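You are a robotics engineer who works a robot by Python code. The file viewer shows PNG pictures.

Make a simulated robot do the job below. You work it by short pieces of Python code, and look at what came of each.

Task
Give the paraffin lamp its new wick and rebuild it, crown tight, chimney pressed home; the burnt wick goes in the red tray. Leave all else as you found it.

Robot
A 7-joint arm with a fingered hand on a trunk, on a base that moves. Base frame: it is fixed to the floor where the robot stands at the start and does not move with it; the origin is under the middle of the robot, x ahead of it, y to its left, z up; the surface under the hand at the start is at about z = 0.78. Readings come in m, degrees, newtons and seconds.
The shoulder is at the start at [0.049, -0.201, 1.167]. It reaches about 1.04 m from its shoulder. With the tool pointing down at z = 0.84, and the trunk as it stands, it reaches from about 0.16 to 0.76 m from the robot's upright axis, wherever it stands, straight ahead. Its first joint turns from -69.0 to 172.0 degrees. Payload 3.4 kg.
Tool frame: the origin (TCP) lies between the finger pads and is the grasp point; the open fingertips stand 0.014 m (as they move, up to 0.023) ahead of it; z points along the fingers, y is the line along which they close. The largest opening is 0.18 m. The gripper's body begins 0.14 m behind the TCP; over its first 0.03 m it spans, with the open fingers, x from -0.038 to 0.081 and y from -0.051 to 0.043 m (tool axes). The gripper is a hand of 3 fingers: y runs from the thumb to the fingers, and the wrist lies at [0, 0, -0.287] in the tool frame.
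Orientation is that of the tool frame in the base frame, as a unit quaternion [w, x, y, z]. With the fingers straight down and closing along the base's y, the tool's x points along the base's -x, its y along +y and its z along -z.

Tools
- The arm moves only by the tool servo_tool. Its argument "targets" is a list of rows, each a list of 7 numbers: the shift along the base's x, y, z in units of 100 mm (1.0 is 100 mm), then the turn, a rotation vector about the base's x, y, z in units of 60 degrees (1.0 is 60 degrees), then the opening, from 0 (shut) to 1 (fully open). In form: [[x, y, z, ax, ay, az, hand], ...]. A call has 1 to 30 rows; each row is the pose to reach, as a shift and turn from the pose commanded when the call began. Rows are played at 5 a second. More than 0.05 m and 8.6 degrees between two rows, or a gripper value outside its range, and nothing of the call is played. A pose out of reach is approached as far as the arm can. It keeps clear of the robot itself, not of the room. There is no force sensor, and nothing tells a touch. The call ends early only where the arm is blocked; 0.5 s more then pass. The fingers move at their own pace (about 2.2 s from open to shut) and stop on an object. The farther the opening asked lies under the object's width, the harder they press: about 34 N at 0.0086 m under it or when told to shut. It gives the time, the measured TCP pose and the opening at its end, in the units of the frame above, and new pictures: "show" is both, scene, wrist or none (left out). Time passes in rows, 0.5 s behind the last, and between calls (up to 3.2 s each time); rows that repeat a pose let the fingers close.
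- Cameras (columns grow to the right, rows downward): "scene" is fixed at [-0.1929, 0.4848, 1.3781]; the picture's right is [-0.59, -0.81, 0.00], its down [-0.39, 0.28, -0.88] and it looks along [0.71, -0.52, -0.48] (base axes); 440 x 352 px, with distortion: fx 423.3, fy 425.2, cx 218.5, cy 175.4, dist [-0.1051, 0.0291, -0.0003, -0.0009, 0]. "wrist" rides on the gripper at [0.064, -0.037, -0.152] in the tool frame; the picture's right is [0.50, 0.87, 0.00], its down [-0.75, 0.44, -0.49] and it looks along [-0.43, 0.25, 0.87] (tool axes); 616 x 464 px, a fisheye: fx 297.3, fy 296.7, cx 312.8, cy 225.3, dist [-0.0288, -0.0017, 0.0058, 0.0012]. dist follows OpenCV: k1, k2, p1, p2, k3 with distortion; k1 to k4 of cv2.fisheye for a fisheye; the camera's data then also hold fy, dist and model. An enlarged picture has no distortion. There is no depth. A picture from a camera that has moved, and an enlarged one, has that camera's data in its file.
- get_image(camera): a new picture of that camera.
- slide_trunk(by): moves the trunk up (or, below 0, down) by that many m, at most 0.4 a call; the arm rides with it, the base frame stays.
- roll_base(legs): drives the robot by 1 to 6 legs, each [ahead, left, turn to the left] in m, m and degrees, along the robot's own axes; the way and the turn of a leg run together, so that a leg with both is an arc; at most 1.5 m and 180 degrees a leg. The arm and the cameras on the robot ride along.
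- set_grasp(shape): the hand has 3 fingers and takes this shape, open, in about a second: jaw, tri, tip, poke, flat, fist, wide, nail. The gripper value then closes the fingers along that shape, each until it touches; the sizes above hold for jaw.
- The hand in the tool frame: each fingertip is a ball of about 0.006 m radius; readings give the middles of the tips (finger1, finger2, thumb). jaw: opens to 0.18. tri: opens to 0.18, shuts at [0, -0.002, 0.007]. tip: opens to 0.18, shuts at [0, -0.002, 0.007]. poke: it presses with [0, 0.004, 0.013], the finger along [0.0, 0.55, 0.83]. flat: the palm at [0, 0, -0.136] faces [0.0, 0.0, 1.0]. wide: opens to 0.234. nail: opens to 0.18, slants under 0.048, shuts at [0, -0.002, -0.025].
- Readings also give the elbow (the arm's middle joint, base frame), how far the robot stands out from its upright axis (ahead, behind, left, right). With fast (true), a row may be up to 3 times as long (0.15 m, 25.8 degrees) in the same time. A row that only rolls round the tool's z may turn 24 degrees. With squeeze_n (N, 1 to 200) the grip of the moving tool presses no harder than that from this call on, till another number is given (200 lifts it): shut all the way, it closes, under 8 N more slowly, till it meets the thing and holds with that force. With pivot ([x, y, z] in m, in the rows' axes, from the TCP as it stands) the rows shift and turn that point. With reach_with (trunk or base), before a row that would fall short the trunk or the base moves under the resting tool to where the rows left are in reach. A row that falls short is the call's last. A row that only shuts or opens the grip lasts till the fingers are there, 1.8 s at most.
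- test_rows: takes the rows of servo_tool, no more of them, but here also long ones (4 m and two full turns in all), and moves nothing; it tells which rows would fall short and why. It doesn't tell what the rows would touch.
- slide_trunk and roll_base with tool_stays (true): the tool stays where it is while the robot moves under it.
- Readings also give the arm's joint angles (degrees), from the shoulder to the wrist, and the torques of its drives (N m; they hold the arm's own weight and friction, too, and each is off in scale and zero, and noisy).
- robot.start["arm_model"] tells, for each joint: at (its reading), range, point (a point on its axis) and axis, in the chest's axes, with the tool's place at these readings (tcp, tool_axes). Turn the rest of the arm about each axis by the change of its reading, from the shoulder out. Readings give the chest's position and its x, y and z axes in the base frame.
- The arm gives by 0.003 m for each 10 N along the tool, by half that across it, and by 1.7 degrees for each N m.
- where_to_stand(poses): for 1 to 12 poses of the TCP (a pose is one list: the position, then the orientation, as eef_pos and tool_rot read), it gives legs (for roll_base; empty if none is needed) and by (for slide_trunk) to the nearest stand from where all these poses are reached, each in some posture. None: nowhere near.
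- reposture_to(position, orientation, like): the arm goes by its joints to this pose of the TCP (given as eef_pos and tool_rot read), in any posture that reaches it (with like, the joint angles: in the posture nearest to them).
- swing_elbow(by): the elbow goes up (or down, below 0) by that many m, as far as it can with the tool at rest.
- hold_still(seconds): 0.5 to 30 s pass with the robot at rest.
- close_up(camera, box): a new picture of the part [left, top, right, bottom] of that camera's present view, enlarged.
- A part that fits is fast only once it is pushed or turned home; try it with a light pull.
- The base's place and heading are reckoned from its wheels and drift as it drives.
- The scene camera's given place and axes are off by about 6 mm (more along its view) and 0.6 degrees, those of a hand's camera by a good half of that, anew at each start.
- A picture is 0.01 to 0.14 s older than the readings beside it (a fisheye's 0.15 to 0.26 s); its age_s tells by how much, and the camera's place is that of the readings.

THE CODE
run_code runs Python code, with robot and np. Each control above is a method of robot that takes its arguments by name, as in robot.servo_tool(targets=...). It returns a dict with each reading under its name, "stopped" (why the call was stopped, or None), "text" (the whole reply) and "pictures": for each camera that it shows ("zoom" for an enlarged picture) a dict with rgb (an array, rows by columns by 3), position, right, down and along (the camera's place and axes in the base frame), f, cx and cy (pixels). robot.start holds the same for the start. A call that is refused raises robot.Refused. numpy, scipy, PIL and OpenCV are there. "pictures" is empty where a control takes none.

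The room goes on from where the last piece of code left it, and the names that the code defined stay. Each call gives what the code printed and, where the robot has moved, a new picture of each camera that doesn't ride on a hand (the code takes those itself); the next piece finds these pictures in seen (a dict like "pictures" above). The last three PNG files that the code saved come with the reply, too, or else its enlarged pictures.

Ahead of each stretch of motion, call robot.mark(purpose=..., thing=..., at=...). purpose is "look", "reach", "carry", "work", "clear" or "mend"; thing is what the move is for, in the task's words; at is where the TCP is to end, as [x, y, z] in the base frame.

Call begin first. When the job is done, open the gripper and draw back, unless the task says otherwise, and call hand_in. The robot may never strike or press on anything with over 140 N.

Request:
begin()

```text
The code runs in /workdir/runs/start0.
time: 0.0
eef_pos: [0.304, 0.2805, 1.1377]
tool_rot: [-0.001, 0.0, 1.0, -0.001]
gripper_width: 0.1799
shape: jaw
fingertips: [[0.0836, 0.048, 0.0071], [-0.0835, 0.0486, 0.0073], [0.0001, -0.0961, 0.007]]
joint angles: [109.3, -20.7, -58.2, 93.7, 106.0, -115.2, 31.6]
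joint torques: [17.46, 2.74, 8.61, -1.64, -0.4, -0.13, 0.3]
elbow: [0.385, -0.0363, 1.267]
trunk travel left (down, up): [-0.275, 0.267]
robot x, y, heading: [0.0011, 0.0005, 0.1]
stands out: [0.459, 0.256, 0.339, 0.277]
chest position: [0.0316, -0.0004, 1.1685]
chest axes: [[0.9951, 0.0, -0.0988], [0.0, 1.0, 0.0001], [0.0988, -0.0001, 0.9951]]
at 0 s; pictures: scene
```

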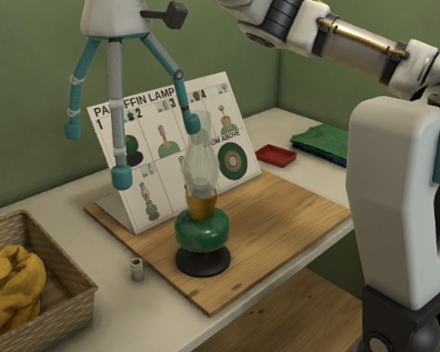

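```python
import numpy as np, cv2
from PIL import Image
print(robot.start.keys())
print(robot.start["arm_model"])
def save(p,name,s=1):
    im=Image.fromarray(np.asarray(p['rgb']).astype(np.uint8))
    if s!=1: im=im.resize((int(im.width*s),int(im.height*s)),Image.LANCZOS)
    im.save(name)
r=robot.close_up(camera='scene',box=[80,65,270,235]); print(r['text']); z1=r['pictures']['zoom']; save(z1,'a.png')
print({k:v for k,v in z1.items() if k!='rgb'}, z1['rgb'].shape)
r=robot.get_image(camera='wrist'); w0=r['pictures']['wrist']; save(w0,'b.png',1.5)
print({k:v for k,v in w0.items() if k!='rgb'})
r=robot.close_up(camera='scene',box=[110,100,290,290]); z2=r['pictures']['zoom']; save(z2,'c.png')
```

```text
dict_keys(['stopped', 'text', 'time', 'eef_pos', 'tool_rot', 'gripper_width', 'shape', 'fingertips', 'joint angles', 'joint torques', 'elbow', 'trunk travel left (down, up)', 'robot x, y, heading', 'stands out', 'chest position', 'chest axes', 'pictures', 'arm_model'])
{'at': [109.32, -20.74, -58.22, 93.7, 105.99, -115.16, 31.63], 'range': [[-66.0, 170.0], [-23.0, 147.0], [-147.0, 147.0], [2.0, 144.0], [-164.0, 164.0], [-115.0, 115.0], [-172.0, 172.0]], 'point': [[0.0164, -0.1259, 0.0003], [0.0164, -0.2008, 0.0004], [0.1182, -0.16, 0.0364], [0.3409, -0.039, 0.1332], [0.3096, 0.0616, 0.1866], [0.2412, 0.2825, 0.2828], [0.2468, 0.2825, 0.2281]], 'axis': [[0.0, -1.0, 0.0001], [0.3338, -0.0001, -0.9427], [0.8816, 0.3542, 0.3121], [-0.1079, -0.4924, 0.8636], [-0.5156, 0.7705, 0.3749], [0.8469, 0.5248, 0.0861], [0.1011, 0.0, -0.9949]], 'slides': [False, False, False, False, False, False, False], 'tcp': [0.2703, 0.2825, -0.0029], 'tool_axes': [[-0.9949, -0.0004, -0.1011], [-0.0004, 1.0, -0.0001], [0.1011, 0.0, -0.9949]]}
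2.04 times; it has an f, cx and cy of its own
{'position': array([-0.1929,  0.4848,  1.3781]), 'right': array([-0.5877, -0.8091,  0.    ]), 'down': array([-0.3884,  0.2821, -0.8773]), 'along': array([ 0.7098, -0.5155, -0.48  ]), 'f': 863.9, 'cx': 310.6, 'cy': 228.0, 'age_s': 0.065} (351, 440, 3)
{'position': array([0.2418, 0.2466, 1.2891]), 'right': array([-5.004e-01,  8.657e-01, -2.000e-04]), 'down': array([0.7539, 0.4359, 0.4915]), 'along': array([ 0.4256,  0.2458, -0.8709]), 'f': 297.3, 'cx': 312.8, 'cy': 225.3, 'fy': 296.7, 'dist': array([-0.0288, -0.0017,  0.0058,  0.0012]), 'model': 'fisheye', 'age_s': 0.199}
at 0 s; pictures: a.png, b.png, c.png
```

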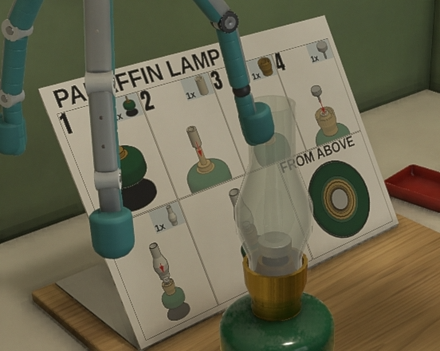

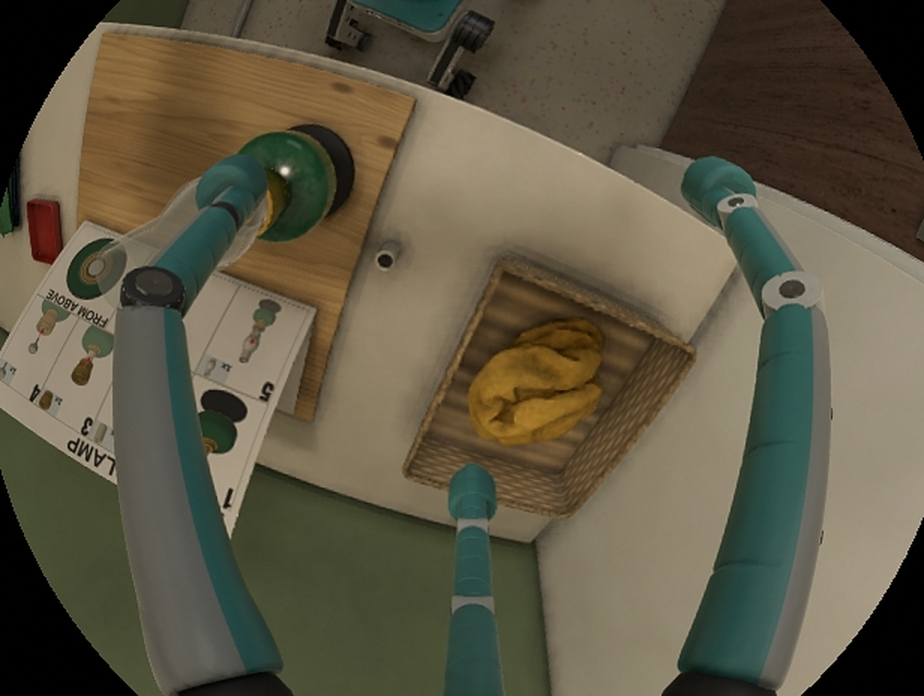

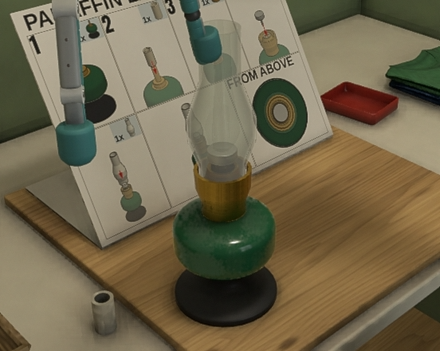

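```python
def zoom(cam,box,name=None,s=2):
    r=robot.close_up(camera=cam,box=box); z=r['pictures']['zoom']
    if name: save(z,name,s)
    return z
a=zoom('scene',[85,90,165,170],'a.png')
b=zoom('scene',[150,85,225,160],'b.png')
c=zoom('scene',[195,70,265,140],'c.png')
```

```text
at 0 s; pictures: a.png, b.png, c.png
```

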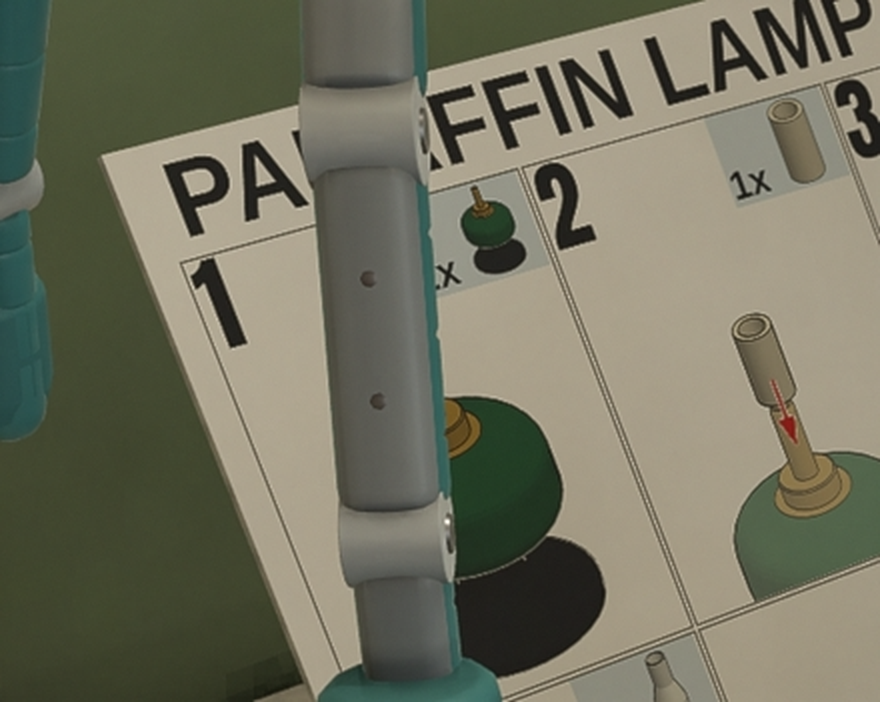

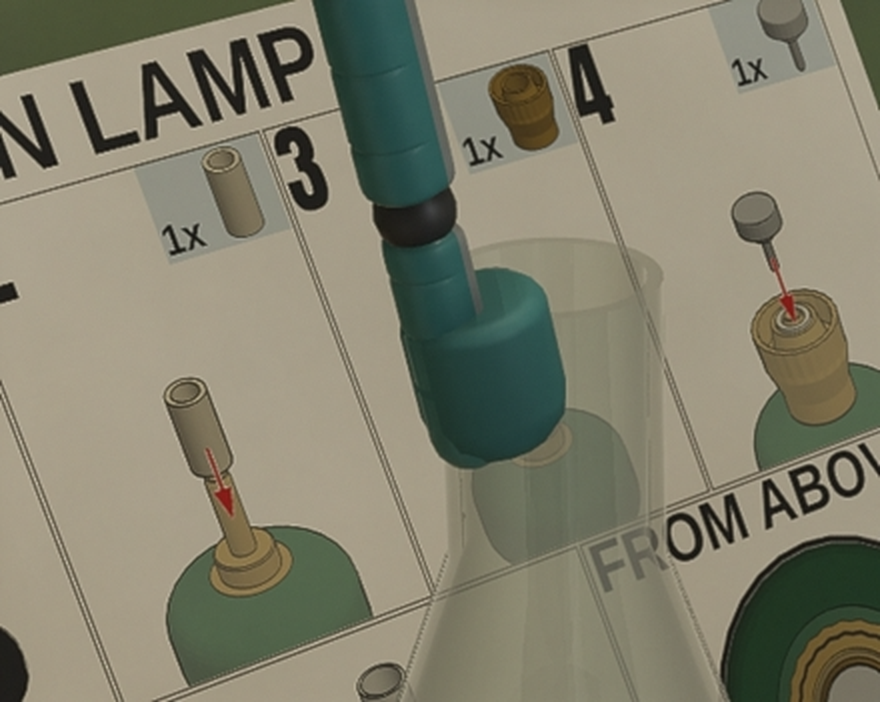

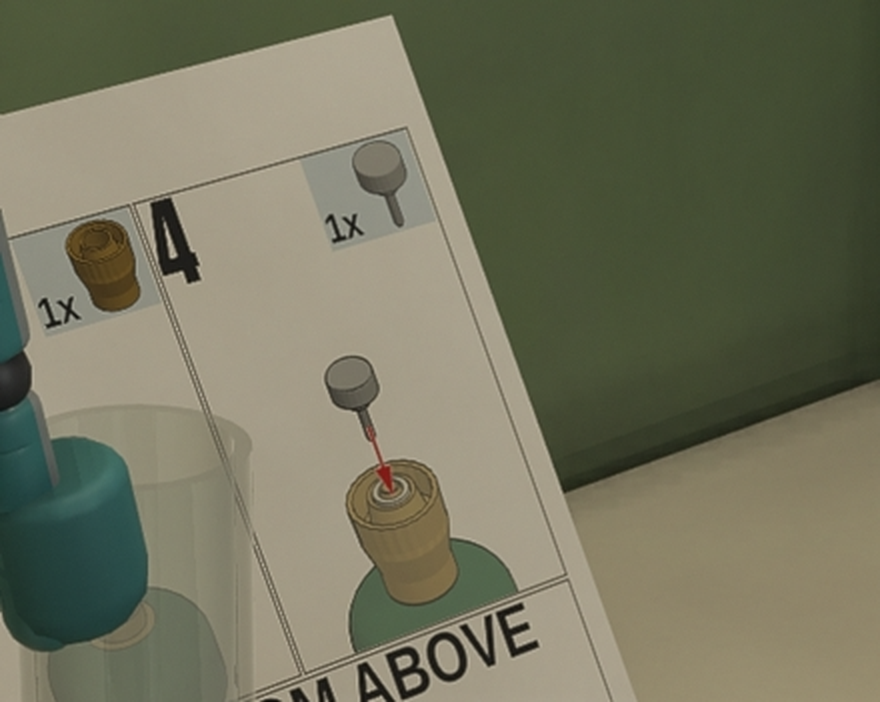

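```python
a=zoom('scene',[120,160,195,235],'a.png')
b=zoom('scene',[165,160,240,235],'b.png')
c=zoom('scene',[110,240,170,300],'c.png')
```

```text
at 0 s; pictures: a.png, b.png, c.png
```

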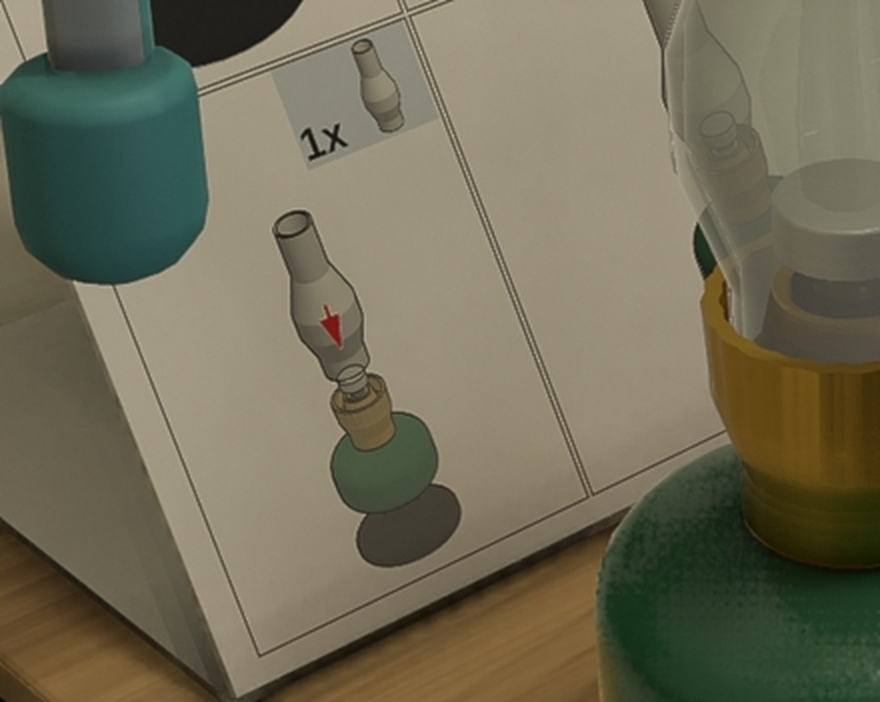

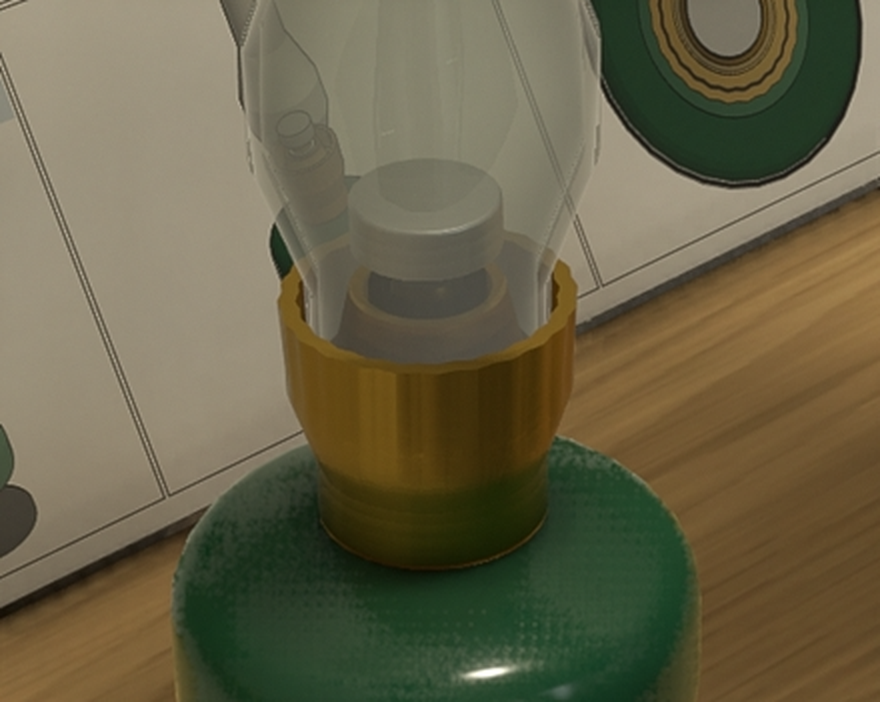

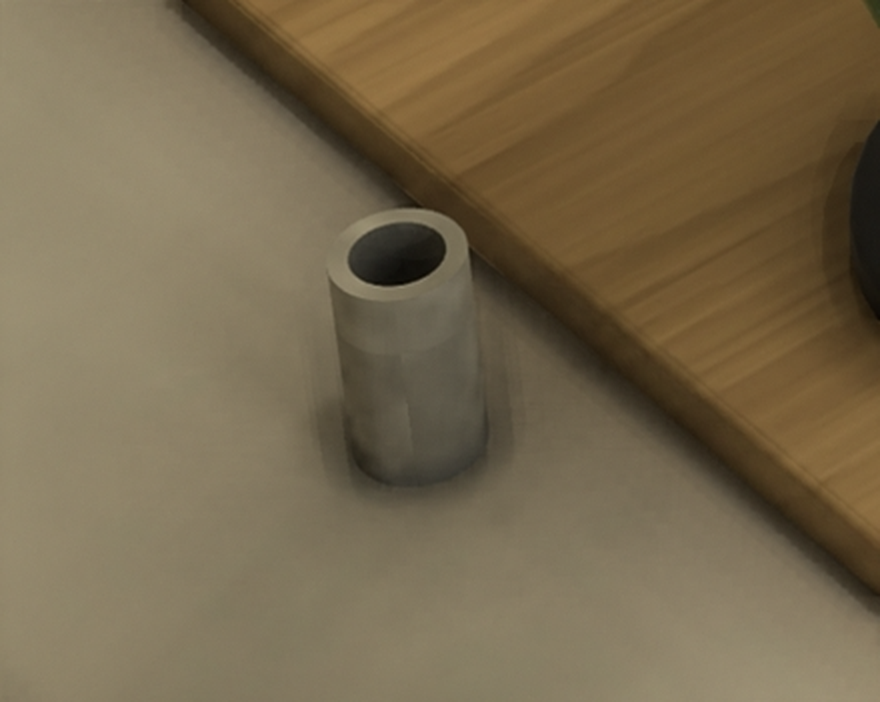

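```python
a=zoom('wrist',[0,140,120,290],'a.png',1.5)
b=zoom('wrist',[110,170,230,350],'b.png',1.5)
c=zoom('wrist',[215,130,295,210],'c.png',1.5)
```

```text
at 0 s; pictures: a.png, b.png, c.png
```

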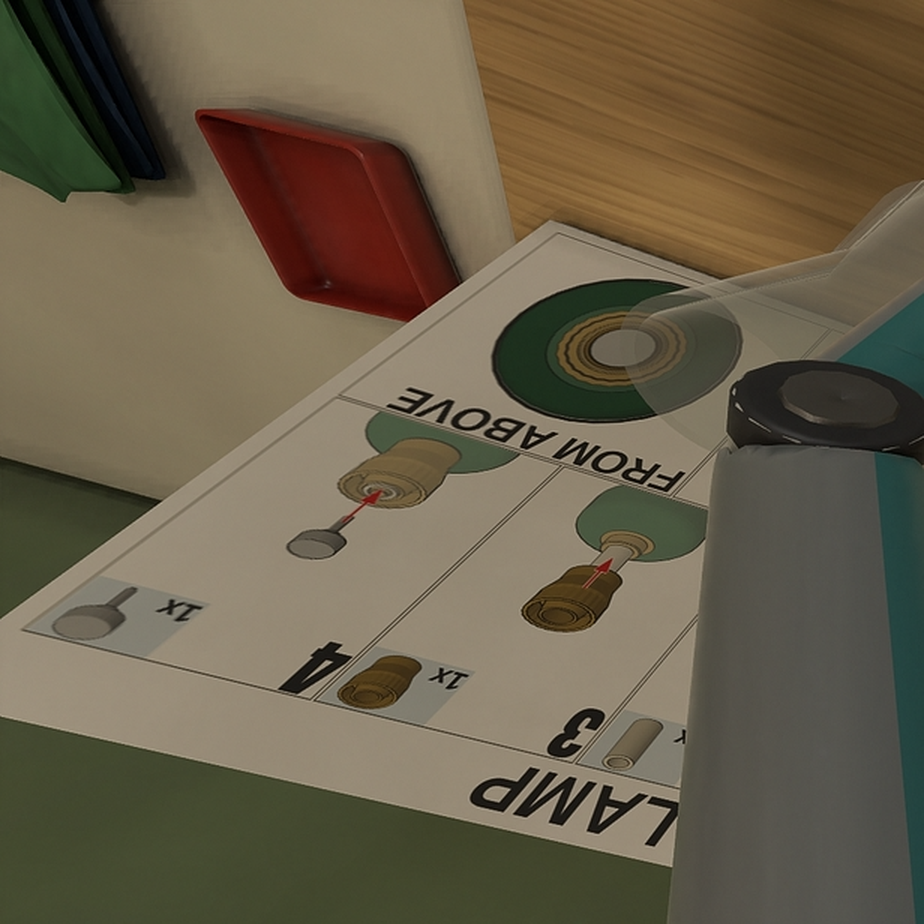

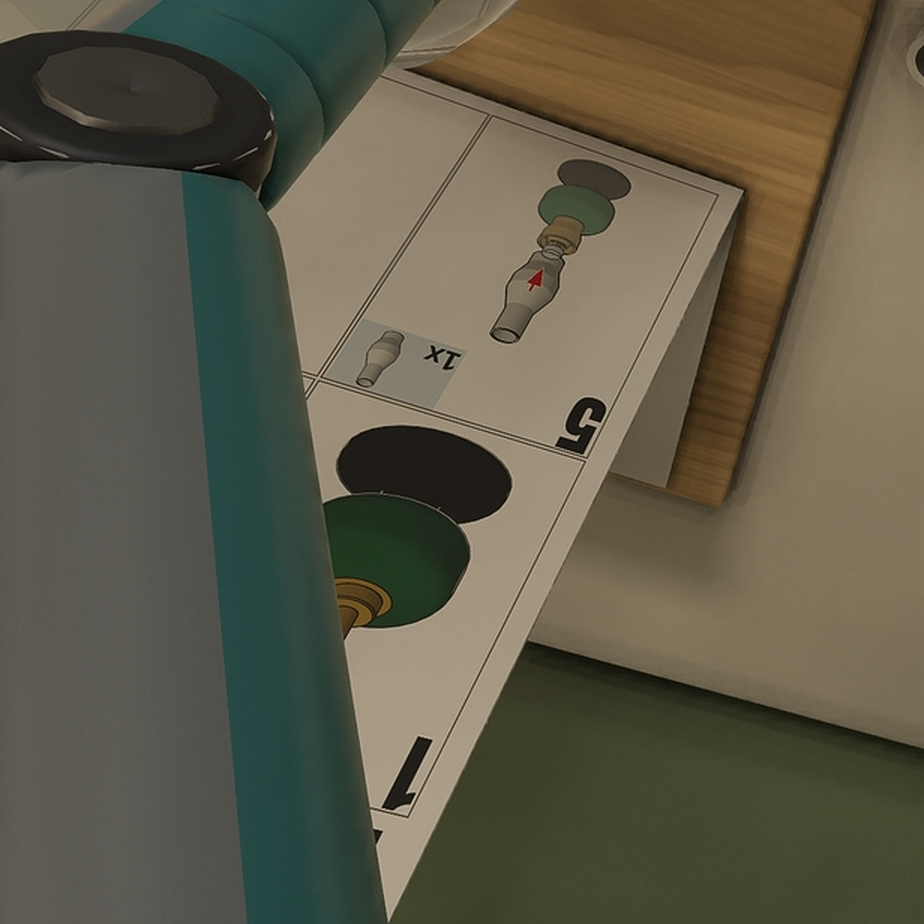

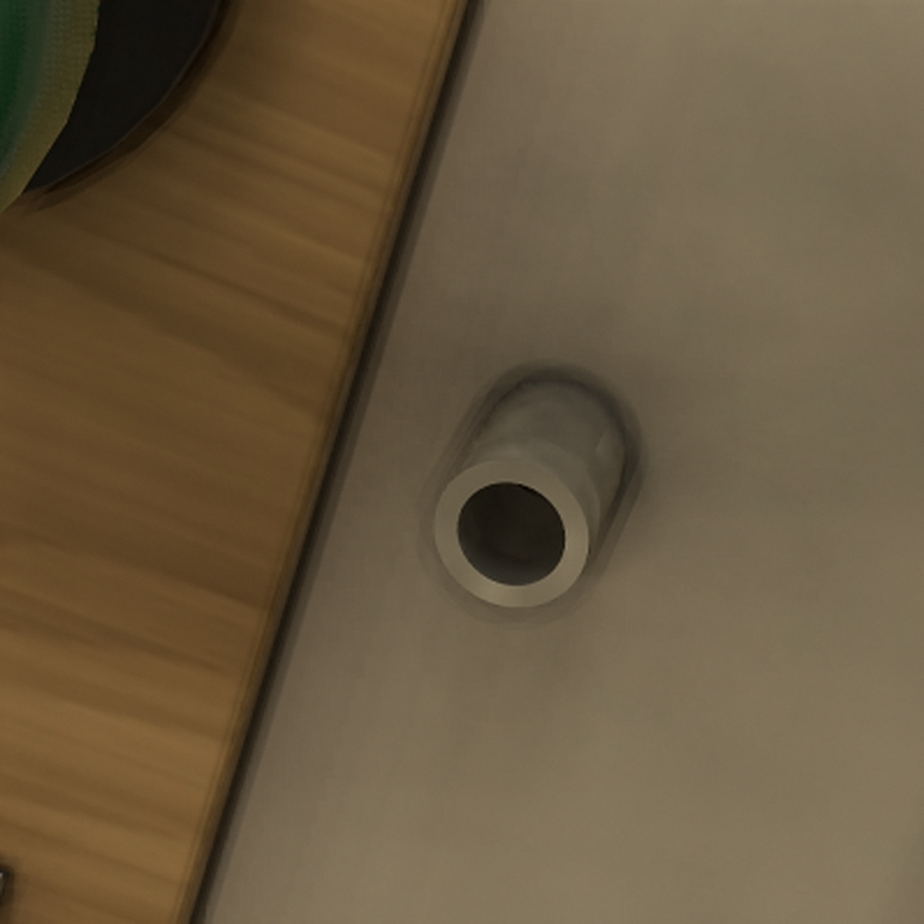

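```python
from scipy.spatial.transform import Rotation as Rot
from scipy.optimize import least_squares
def camR(p): return np.array([p['right'],p['down'],p['along']],float)
def ray(p,u,v):
    fx=p['f']; fy=p.get('fy',fx)
    K=np.array([[fx,0,p['cx']],[0,fy,p['cy']],[0,0,1.]])
    pt=np.array([[[u,v]]],float)
    if 'dist' in p and p.get('model')=='fisheye':
        x=cv2.fisheye.undistortPoints(pt,K,np.array(p['dist'],float))[0,0]
    elif 'dist' in p:
        x=cv2.undistortPoints(pt,K,np.array(p['dist'],float))[0,0]
    else: x=np.array([(u-p['cx'])/fx,(v-p['cy'])/fy])
    d=camR(p).T@np.array([x[0],x[1],1.]); return np.array(p['position'],float),d/np.linalg.norm(d)
def proj(p,X):
    X=np.atleast_2d(X); c=(X-np.array(p['position']))@camR(p).T
    fx=p['f']; fy=p.get('fy',fx)
    K=np.array([[fx,0,p['cx']],[0,fy,p['cy']],[0,0,1.]])
    if 'dist' in p and p.get('model')=='fisheye':
        return cv2.fisheye.projectPoints(c[None].astype(float),np.zeros(3),np.zeros(3),K,np.array(p['dist'],float))[0][0]
    if 'dist' in p:
        return cv2.projectPoints(c.astype(float),np.zeros(3),np.zeros(3),K,np.array(p['dist'],float))[0][:,0]
    return np.c_[fx*c[:,0]/c[:,2]+p['cx'],fy*c[:,1]/c[:,2]+p['cy']]
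def atz(p,u,v,z):
    o,d=ray(p,u,v); return o+d*(z-o[2])/d[2]
def tri(obs):
    A=np.zeros((3,3)); b=np.zeros(3)
    rs=[ray(*o) for o in obs]
    for o,d in rs:
        M=np.eye(3)-np.outer(d,d); A+=M; b+=M@o
    X=np.linalg.solve(A,b)
    return X,[np.linalg.norm(np.cross(X-o,d)) for o,d in rs]
def S(u,v,s): return ((u+.5)/s-.5,(v+.5)/s-.5)
zs=zoom('scene',[110,240,170,300]); zw=zoom('wrist',[215,130,295,210])
print(zs['rgb'].shape,zw['rgb'].shape)
print('wick top',tri([(zs,*S(397,254,2)),(zw,*S(511,533,1.5))]))
print('wick bot',tri([(zs,*S(417,441,2)),(zw,*S(556,446,1.5))]))
s0=robot.get_image(camera='scene')['pictures']['scene']; print({k:v for k,v in s0.items() if k!='rgb'})
L0=zoom('scene',[120,105,290,285],'a.png',2.5)
W0=zoom('wrist',[50,70,250,230],'b.png',1.5)
save(s0,'c.png',2.5)
```

```text
(351, 440, 3) (616, 616, 3)
wick top (array([0.4221421 , 0.24344971, 0.8370176 ]), [np.float64(0.0048003735896350605), np.float64(0.004800373589635142)])
wick bot (array([0.4219811 , 0.24381763, 0.79539102]), [np.float64(0.004605495259859662), np.float64(0.0046054952598595265)])
{'position': array([-0.1929,  0.4848,  1.3781]), 'right': array([-0.5877, -0.8091,  0.    ]), 'down': array([-0.3884,  0.2821, -0.8773]), 'along': array([ 0.7098, -0.5155, -0.48  ]), 'f': 423.3, 'cx': 218.5, 'cy': 175.4, 'fy': 425.2, 'dist': array([-0.1051,  0.0291, -0.0003, -0.0009,  0.    ]), 'model': 'radial', 'age_s': 0.065}
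at 0 s; pictures: a.png, b.png, c.png
```

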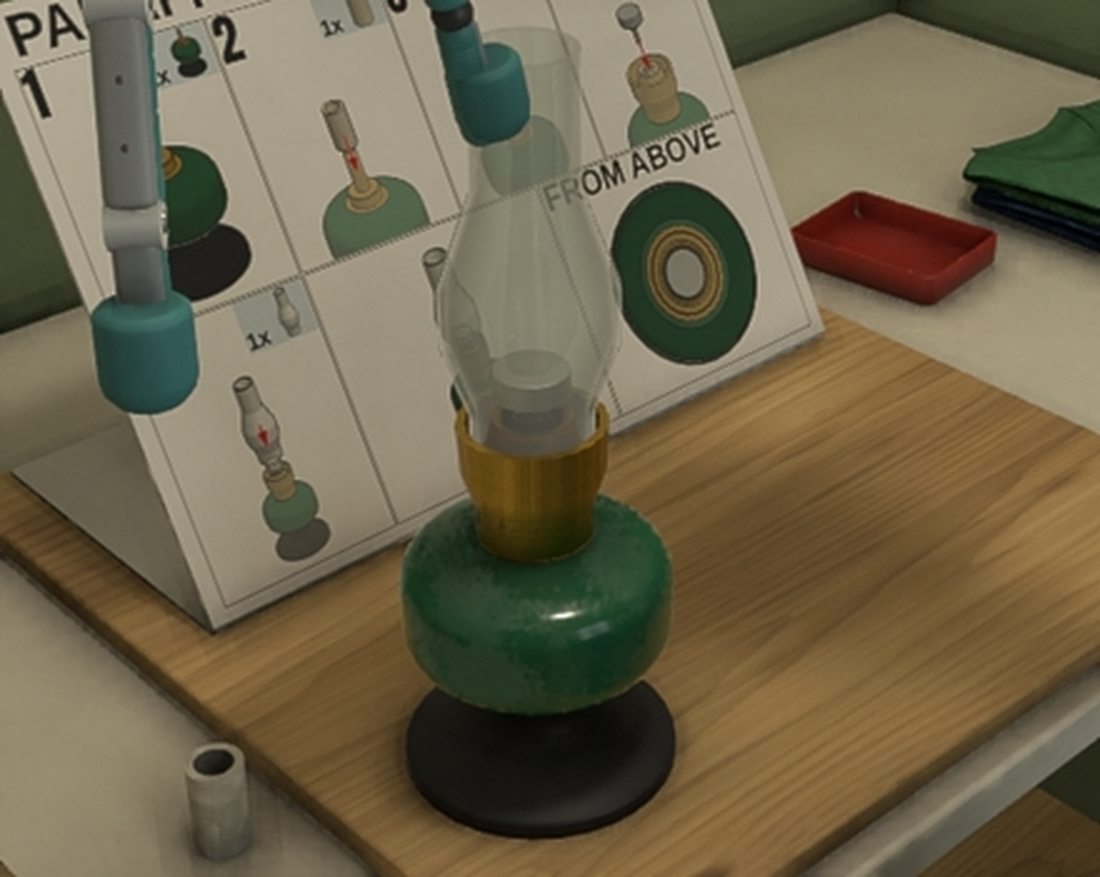

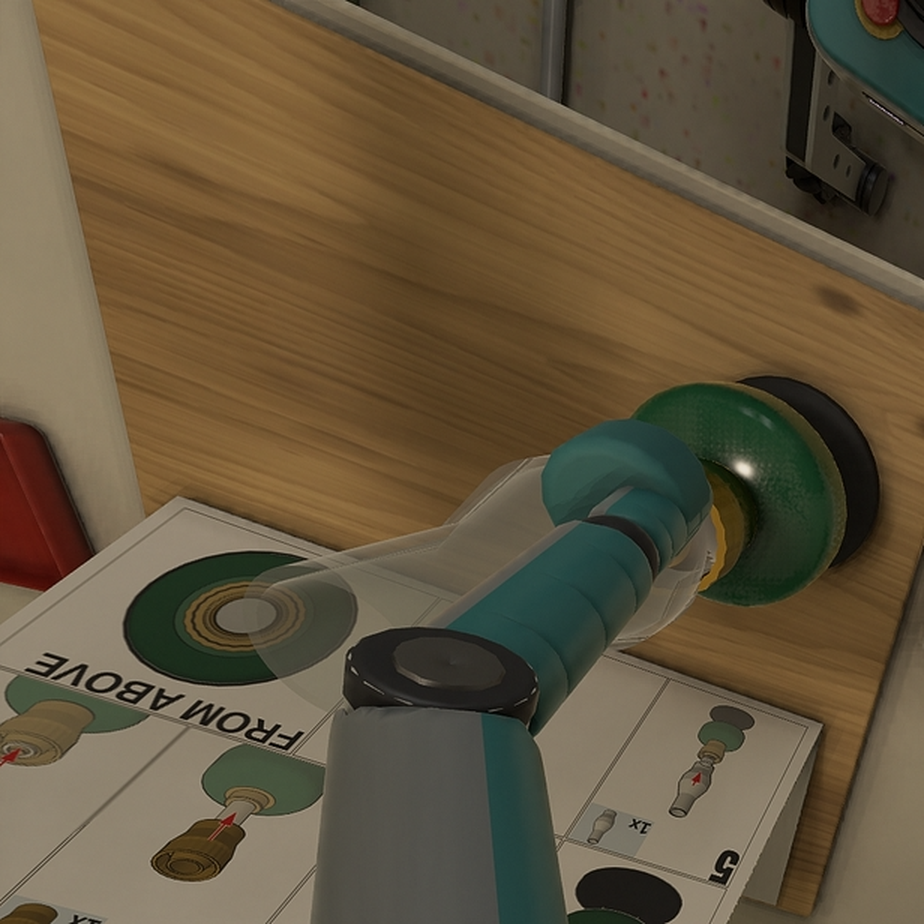

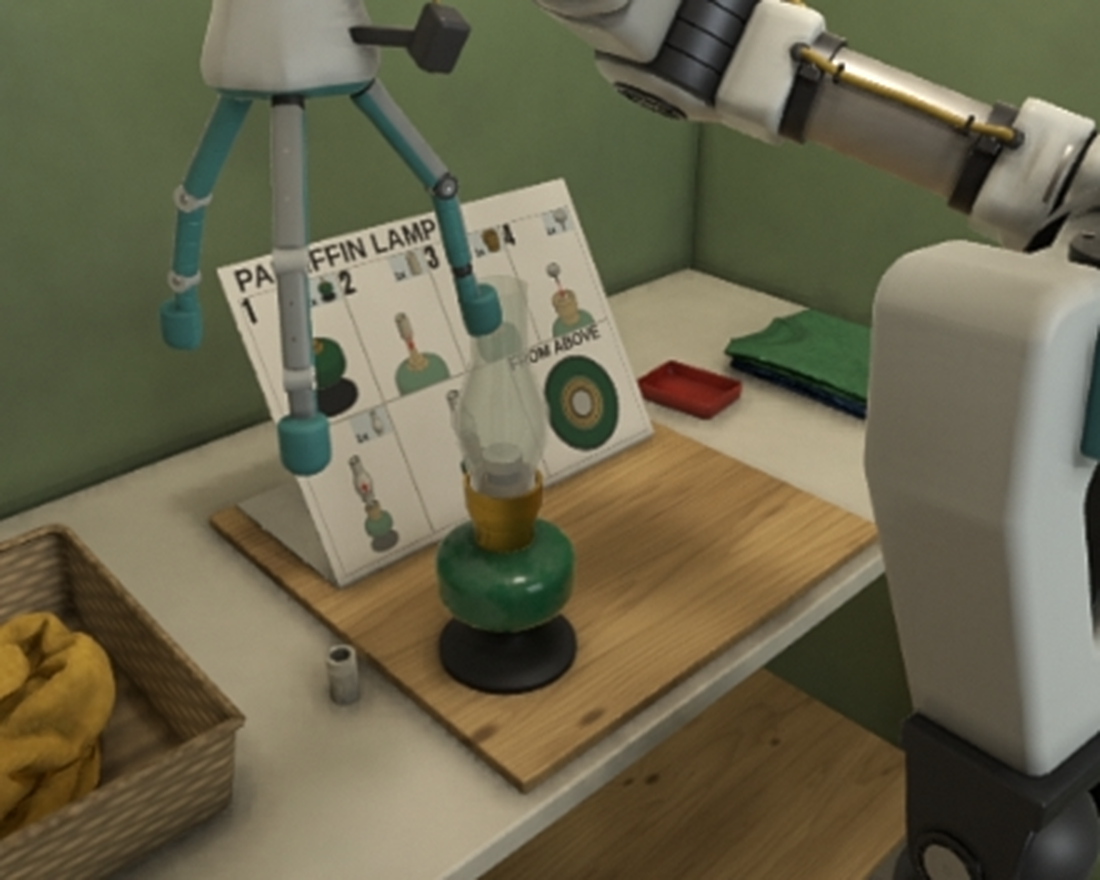

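```python
from PIL import ImageDraw
def Rq(q): return Rot.from_quat([q[1],q[2],q[3],q[0]])
st=robot.start
def tips(r): 
    return np.array(r['eef_pos'])+Rq(r['tool_rot']).apply(np.array(r['fingertips']))
def overlay(p,pts,name,s=2,col=(255,0,0),rad=2,lines=None):
    im=Image.fromarray(np.asarray(p['rgb']).astype(np.uint8)); im=im.resize((int(im.width*s),int(im.height*s)),Image.LANCZOS)
    d=ImageDraw.Draw(im)
    if pts is not None and len(pts):
      for u,v in proj(p,np.array(pts)):
        u=(u+.5)*s-.5; v=(v+.5)*s-.5
        d.ellipse([u-rad,v-rad,u+rad,v+rad],fill=col)
    for l in (lines or []):
        uv=(proj(p,np.array(l))+.5)*s-.5
        d.line([tuple(x) for x in uv],fill=(0,255,255),width=1)
    im.save(name); return im
def circ(c,r,n=72):
    t=np.linspace(0,2*np.pi,n+1); return np.c_[c[0]+r*np.cos(t),c[1]+r*np.sin(t),np.full(n+1,c[2])]
T=tips(st); print(T)
za=zoom('scene',[50,60,220,200]); overlay(za,T,'a.png',2.5,lines=[circ(t,0.006) for t in T])
zb=zoom('wrist',[265,280,365,380]); overlay(zb,T,'b.png',1.2,lines=[circ(t,0.006) for t in T])
zc=zoom('wrist',[430,80,530,180]); overlay(zc,T,'c.png',1.2,lines=[circ(t,0.006) for t in T])
```

```text
[[0.22038587 0.32848587 1.13067123]
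 [0.38748514 0.32908514 1.13013583]
 [0.30388619 0.18438619 1.13089243]]
at 0 s; pictures: a.png, b.png, c.png
```

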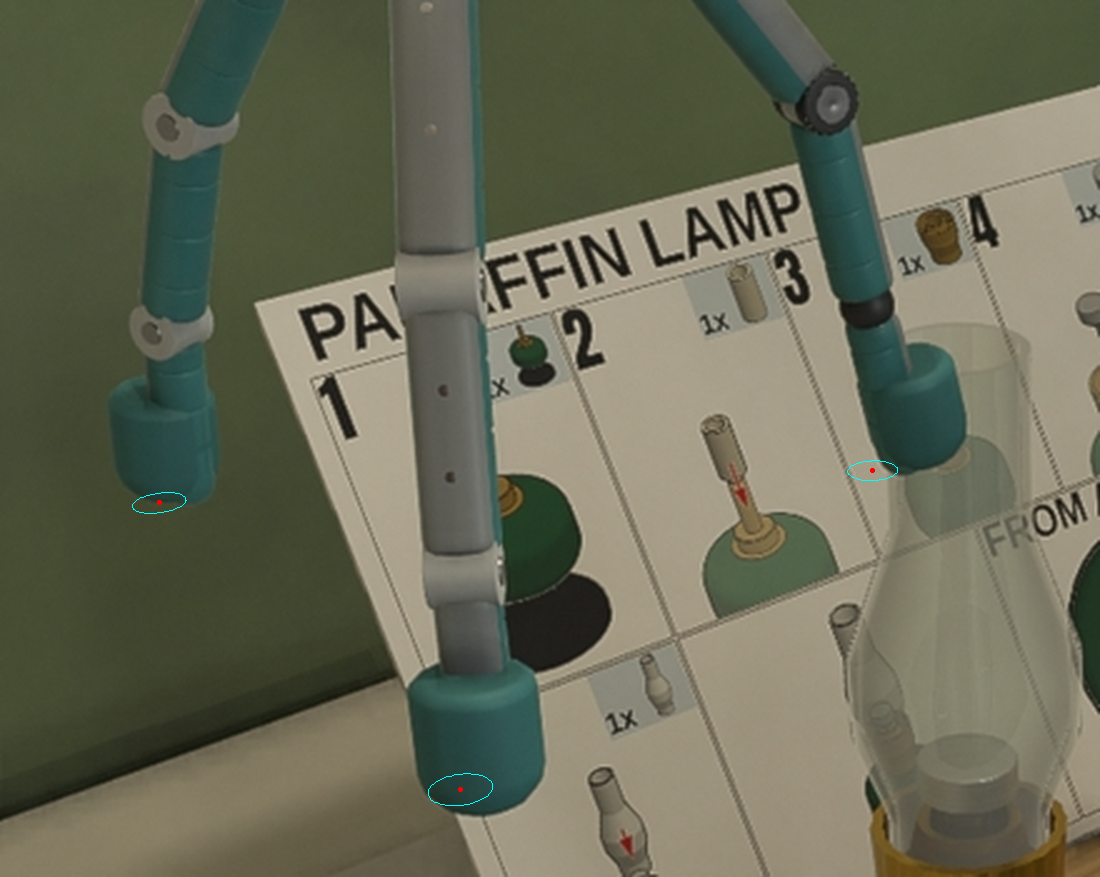

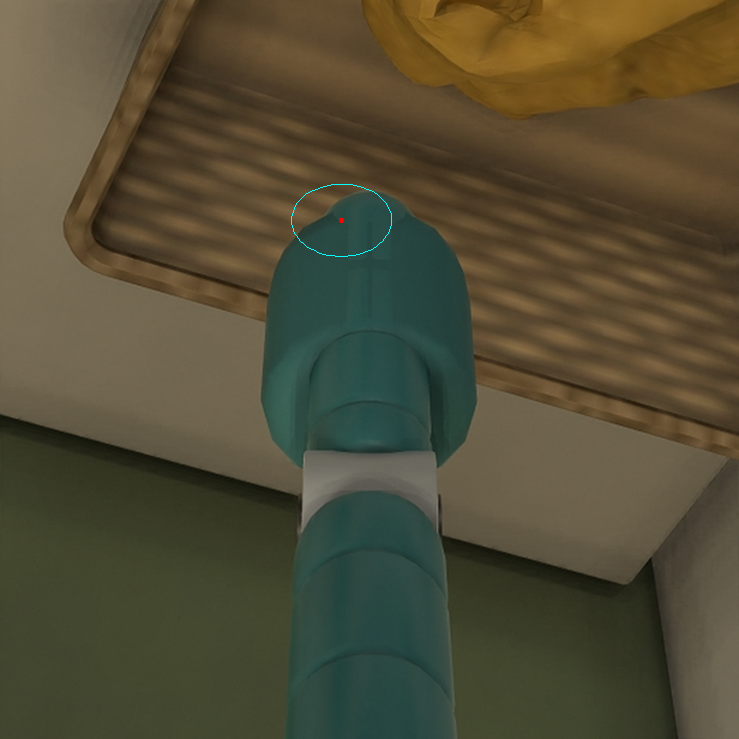

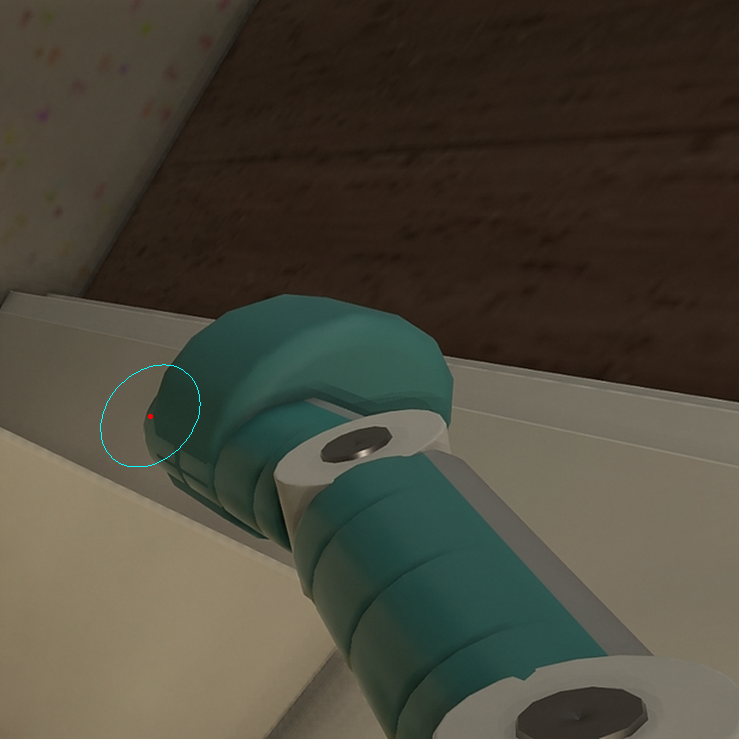

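```python
def zoom_at(cam,u,v,h):
    W,H=(440,352) if cam=='scene' else (616,464)
    l=int(np.clip(round(u-h),0,W-2*h)); t=int(np.clip(round(v-h),0,H-2*h))
    return zoom(cam,[l,t,l+2*h,t+2*h])
def montage(ps,name,cols=3,size=None,step=50):
    tiles=[]
    for p in ps:
        a=np.asarray(p['rgb']).astype(np.uint8); im=Image.fromarray(a)
        s=1 if size is None else size/im.width
        im=im.resize((int(im.width*s),int(im.height*s)),Image.LANCZOS)
        tiles.append(im)
    w=max(t.width for t in tiles); h=max(t.height for t in tiles)
    rows=(len(tiles)+cols-1)//cols
    M=Image.new('RGB',(w*cols,h*rows))
    for i,t in enumerate(tiles): M.paste(t,((i%cols)*w,(i//cols)*h))
    M.save(name); print(name,'tile',w,h)
sp=[(210,314),(84,207),(137,234),(261,173),(233,161),(163,140)]
wp=[(277,65),(208,280),(211,205),(59,147),(64,178),(167,228)]
ZS=[zoom_at('scene',u,v,30) for u,v in sp]; ZW=[zoom_at('wrist',u,v,35) for u,v in wp]
print([z['rgb'].shape for z in ZS],[z['rgb'].shape for z in ZW])
montage(ZS,'a.png'); montage(ZW,'b.png',size=440)
```

```text
[(351, 440, 3), (351, 440, 3), (351, 440, 3), (351, 440, 3), (351, 440, 3), (351, 440, 3)] [(616, 616, 3), (616, 616, 3), (616, 616, 3), (616, 616, 3), (616, 616, 3), (616, 616, 3)]
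a.png tile 440 351
b.png tile 440 440
at 0 s; pictures: a.png, b.png
```

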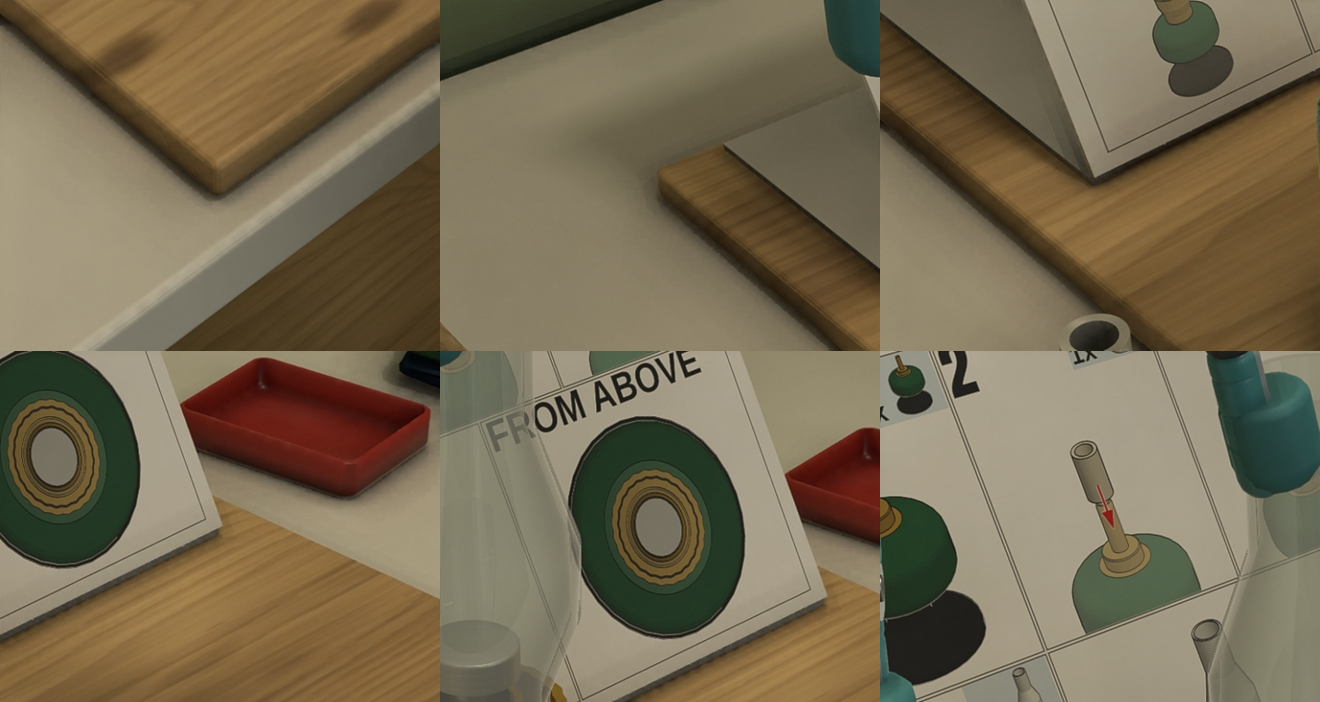

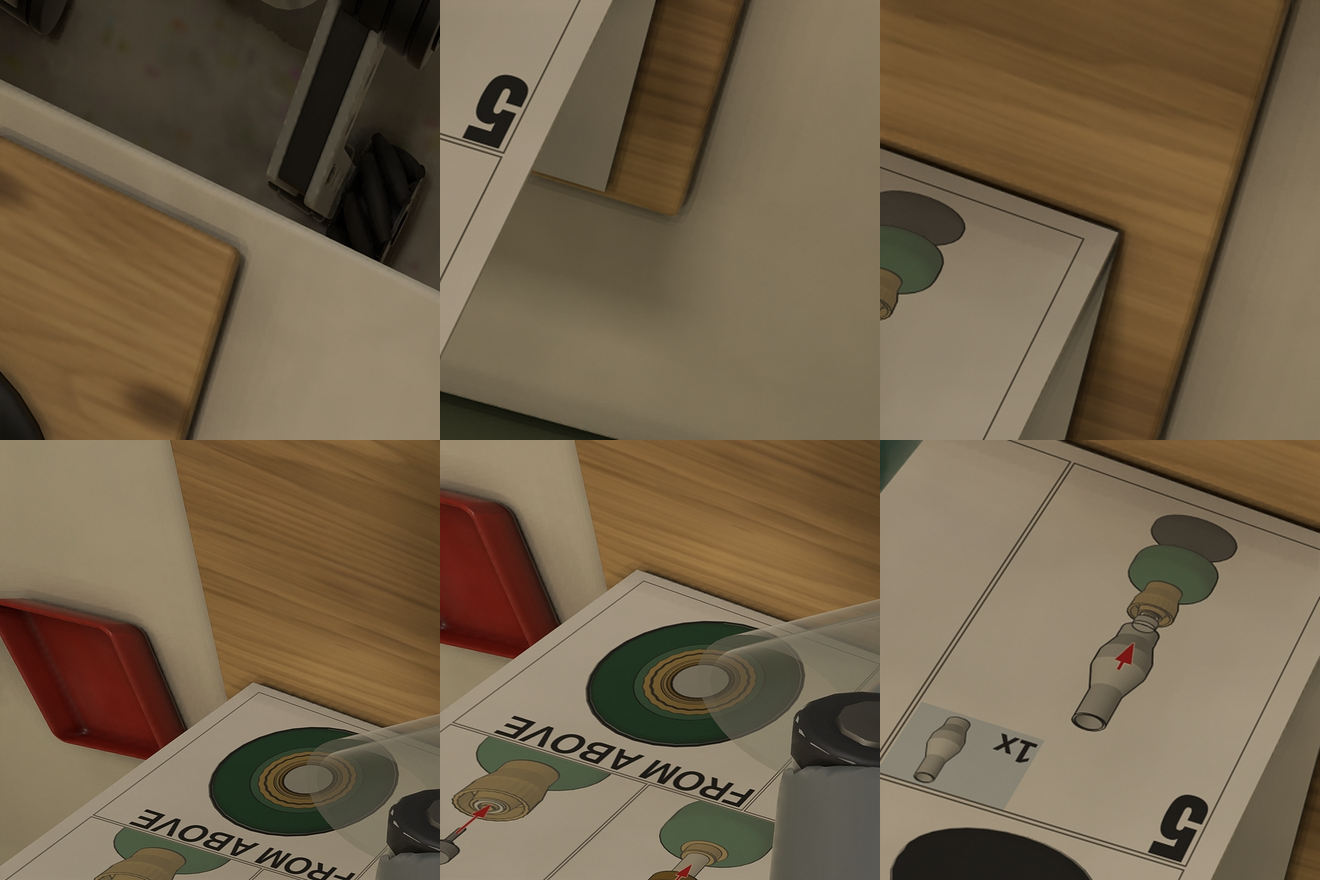

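```python
# pictures carry the tool pose they were taken at
def tag(p,cam,r):
    p['cam']=cam; p['tp']=np.array(r['eef_pos'],float); p['tR']=Rq(r['tool_rot']); return p
def zoom(cam,box,name=None,s=2):
    r=robot.close_up(camera=cam,box=[int(b) for b in box]); z=r['pictures']['zoom']
    tag(z,cam,r if 'eef_pos' in r else last)
    if name: save(z,name,s)
    return z
last=robot.start
for p in ZS+[zs,s0,L0,za]: tag(p,'scene',st)
for p in ZW+[zw,w0,W0,zb,zc]: tag(p,'wrist',st)
print(ZW[0]['along'],w0['along'])
s4=zoom('scene',[195,70,265,140]); s5=zoom('scene',[120,160,195,235]); w4=zoom('wrist',[0,140,120,290])
CAL=np.zeros(12)  # scene rot, trans (base); wrist rot, trans (tool)
def corr(p,cal=None):
    cal=CAL if cal is None else cal
    q=dict(p)
    if p['cam']=='scene':
        dR=Rot.from_rotvec(cal[0:3]); dt=cal[3:6]
    else:
        dR=Rot.from_rotvec(p['tR'].apply(cal[6:9])); dt=p['tR'].apply(cal[9:12])
    for k in('right','down','along'): q[k]=dR.apply(np.array(p[k],float))
    q['position']=np.array(p['position'])+dt
    return q
k=440/616
OBS={
'bcorner':[(ZS[0],218,171),(ZW[0],*S(239,252,k))],
'cfoot':[(ZS[1],284,145),(ZW[1],*S(166,191,k))],
'fbl':[(ZS[2],228,152),(ZW[2],*S(203,239,k))],
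'obl':[(ZS[2],215,177),(ZW[2],*S(238,232,k))],
'fbr':[(ZS[3],206,168),(ZW[3],*S(258,253,k))],
'obr':[(ZS[3],221,175),(ZW[3],*S(254,243,k))],
'above':[(ZS[4],218,176),(ZW[4],*S(260,241,k))],
'wick':[(zs,*S(397,254,2)),(zw,*S(511,533,1.5))],
'ar4':[(s4,*S(391,491,2)),(ZW[4],*S(49,366,k))],
'ftr':[(s4,*S(407,129,2)),(w4,*S(22,630,1.5))],
'ar5':[(s5,*S(339,348,2)),(ZW[5],*S(252,203,k))],
'ch5':[(s5,*S(293,223,2)),(ZW[5],*S(209,280,k))],
'f5':[(s5,*S(590,496,2)),(ZW[5],*S(192,23,k))],
}
def perp(p,u,v,X):
    o,d=ray(p,u,v); w=X-o; return np.cross(w,d)/np.linalg.norm(w)
# known points: ball middles
KN=[(zb,*S(369,228,1.2),T[1],0.004),(zc,*S(196,412,1.2),T[0],0.008)]
capc=[t+0.006*np.r_[(t-np.array(st['eef_pos']))[:2]/0.096,0]+[0,0,0.007] for t in T]
KN+=[(za,*S(477,736,2.5),capc[0],0.003),(za,*S(164,441,2.5),capc[1],0.003),(za,*S(915,406,2.5),capc[2],0.003)]
def bundle(OBS,KN,extra=None,sig=0.0006,verbose=True):
    names=list(OBS)
    X0=np.array([tri([(corr(p),u,v) for p,u,v in OBS[n]])[0] for n in names])
    def f(x):
        cal=x[:12]; X=x[12:].reshape(-1,3); res=[]
        for n,Xi in zip(names,X):
            for p,u,v in OBS[n]: res+=list(perp(corr(p,cal),u,v,Xi)/(sig if p['cam']=='scene' else sig*1.7))
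        for p,u,v,P,s in KN: res+=list(perp(corr(p,cal),u,v,P)/s)
        res+=list(cal[0:3]/0.008)+list(cal[3:6]/0.006)+list(cal[6:9]/0.005)+list(cal[9:12]/0.003)
        if extra: res+=list(extra(dict(zip(names,X)),cal))
        return np.array(res)
    s=least_squares(f,np.r_[CAL,X0.ravel()],loss='soft_l1',x_scale=0.001)
    X=dict(zip(names,s.x[12:].reshape(-1,3)))
    if verbose:
        print('cost',s.cost,'cal',np.round(s.x[:12]*1000,1))
        for n in names: print(n,np.round(X[n],4),[round(float(np.linalg.norm(perp(corr(p,s.x[:12]),u,v,X[n]))*1000),1) for p,u,v in OBS[n]])
        print([round(float(np.linalg.norm(perp(corr(p,s.x[:12]),u,v,P))*1000),1) for p,u,v,P,_ in KN])
    return s.x[:12],X
ex=lambda X,c:[(X['fbl'][2]-X['fbr'][2])/0.0005,(X['obl'][2]-X['obr'][2])/0.0005,(X['fbl'][2]-X['f5'][2])/0.0005]
CAL,PX=bundle(OBS,KN,ex)
```

```text
[ 0.4256  0.2458 -0.8709] [ 0.4256  0.2458 -0.8709]
cost 3.745863332648657 cal [ 4.9 -1.7  6.3 -1.3  2.4 -5.9  3.5  0.9  0.3 -2.  -2.4  1. ]
bcorner [0.2587 0.186  0.79  ] [0.3, 0.5]
cfoot [0.7325 0.218  0.7966] [0.3, 0.6]
fbl [0.5485 0.1835 0.8025] [0.1, 0.1]
obl [0.5428 0.1924 0.7979] [0.0, 0.1]
fbr [ 0.601  -0.2198  0.8025] [0.2, 0.2]
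obr [ 0.5973 -0.2267  0.7979] [0.1, 0.2]
above [ 0.6193 -0.1405  0.8524] [0.2, 0.4]
wick [0.4337 0.2434 0.8185] [0.0, 0.1]
ar4 [ 0.6794 -0.1585  0.9512] [0.1, 0.2]
ftr [ 0.7359 -0.2054  1.0305] [0.2, 0.4]
ar5 [0.5865 0.1371 0.8547] [0.3, 0.4]
ch5 [0.5999 0.1401 0.8854] [0.1, 0.1]
f5 [0.5616 0.0831 0.8025] [0.1, 0.1]
[1.4, 7.5, 1.4, 1.1, 1.3]
at 0 s; pictures: 034_zoom.png, 035_zoom.png, 036_zoom.png
```

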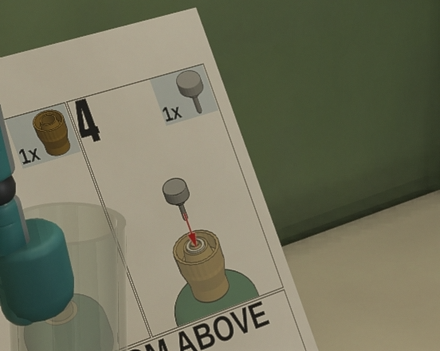

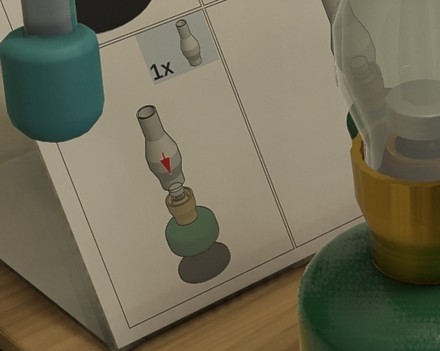

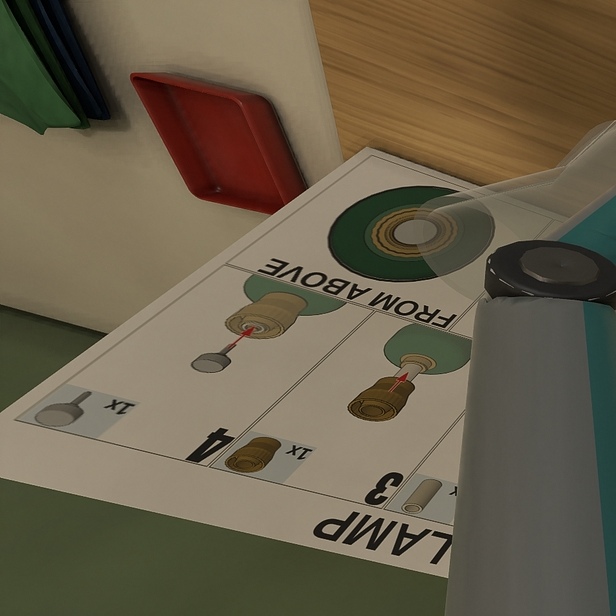

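```python
Lf=zoom('scene',[165,215,241,281],'a.png',2)
Lt=zoom('scene',[165,103,241,169],'b.png',2)
Wf=zoom('wrist',[150,70,250,170],'c.png',1.5)
Lc=zoom('scene',[165,160,240,235])
```

```text
at 0 s; pictures: a.png, b.png, c.png
```

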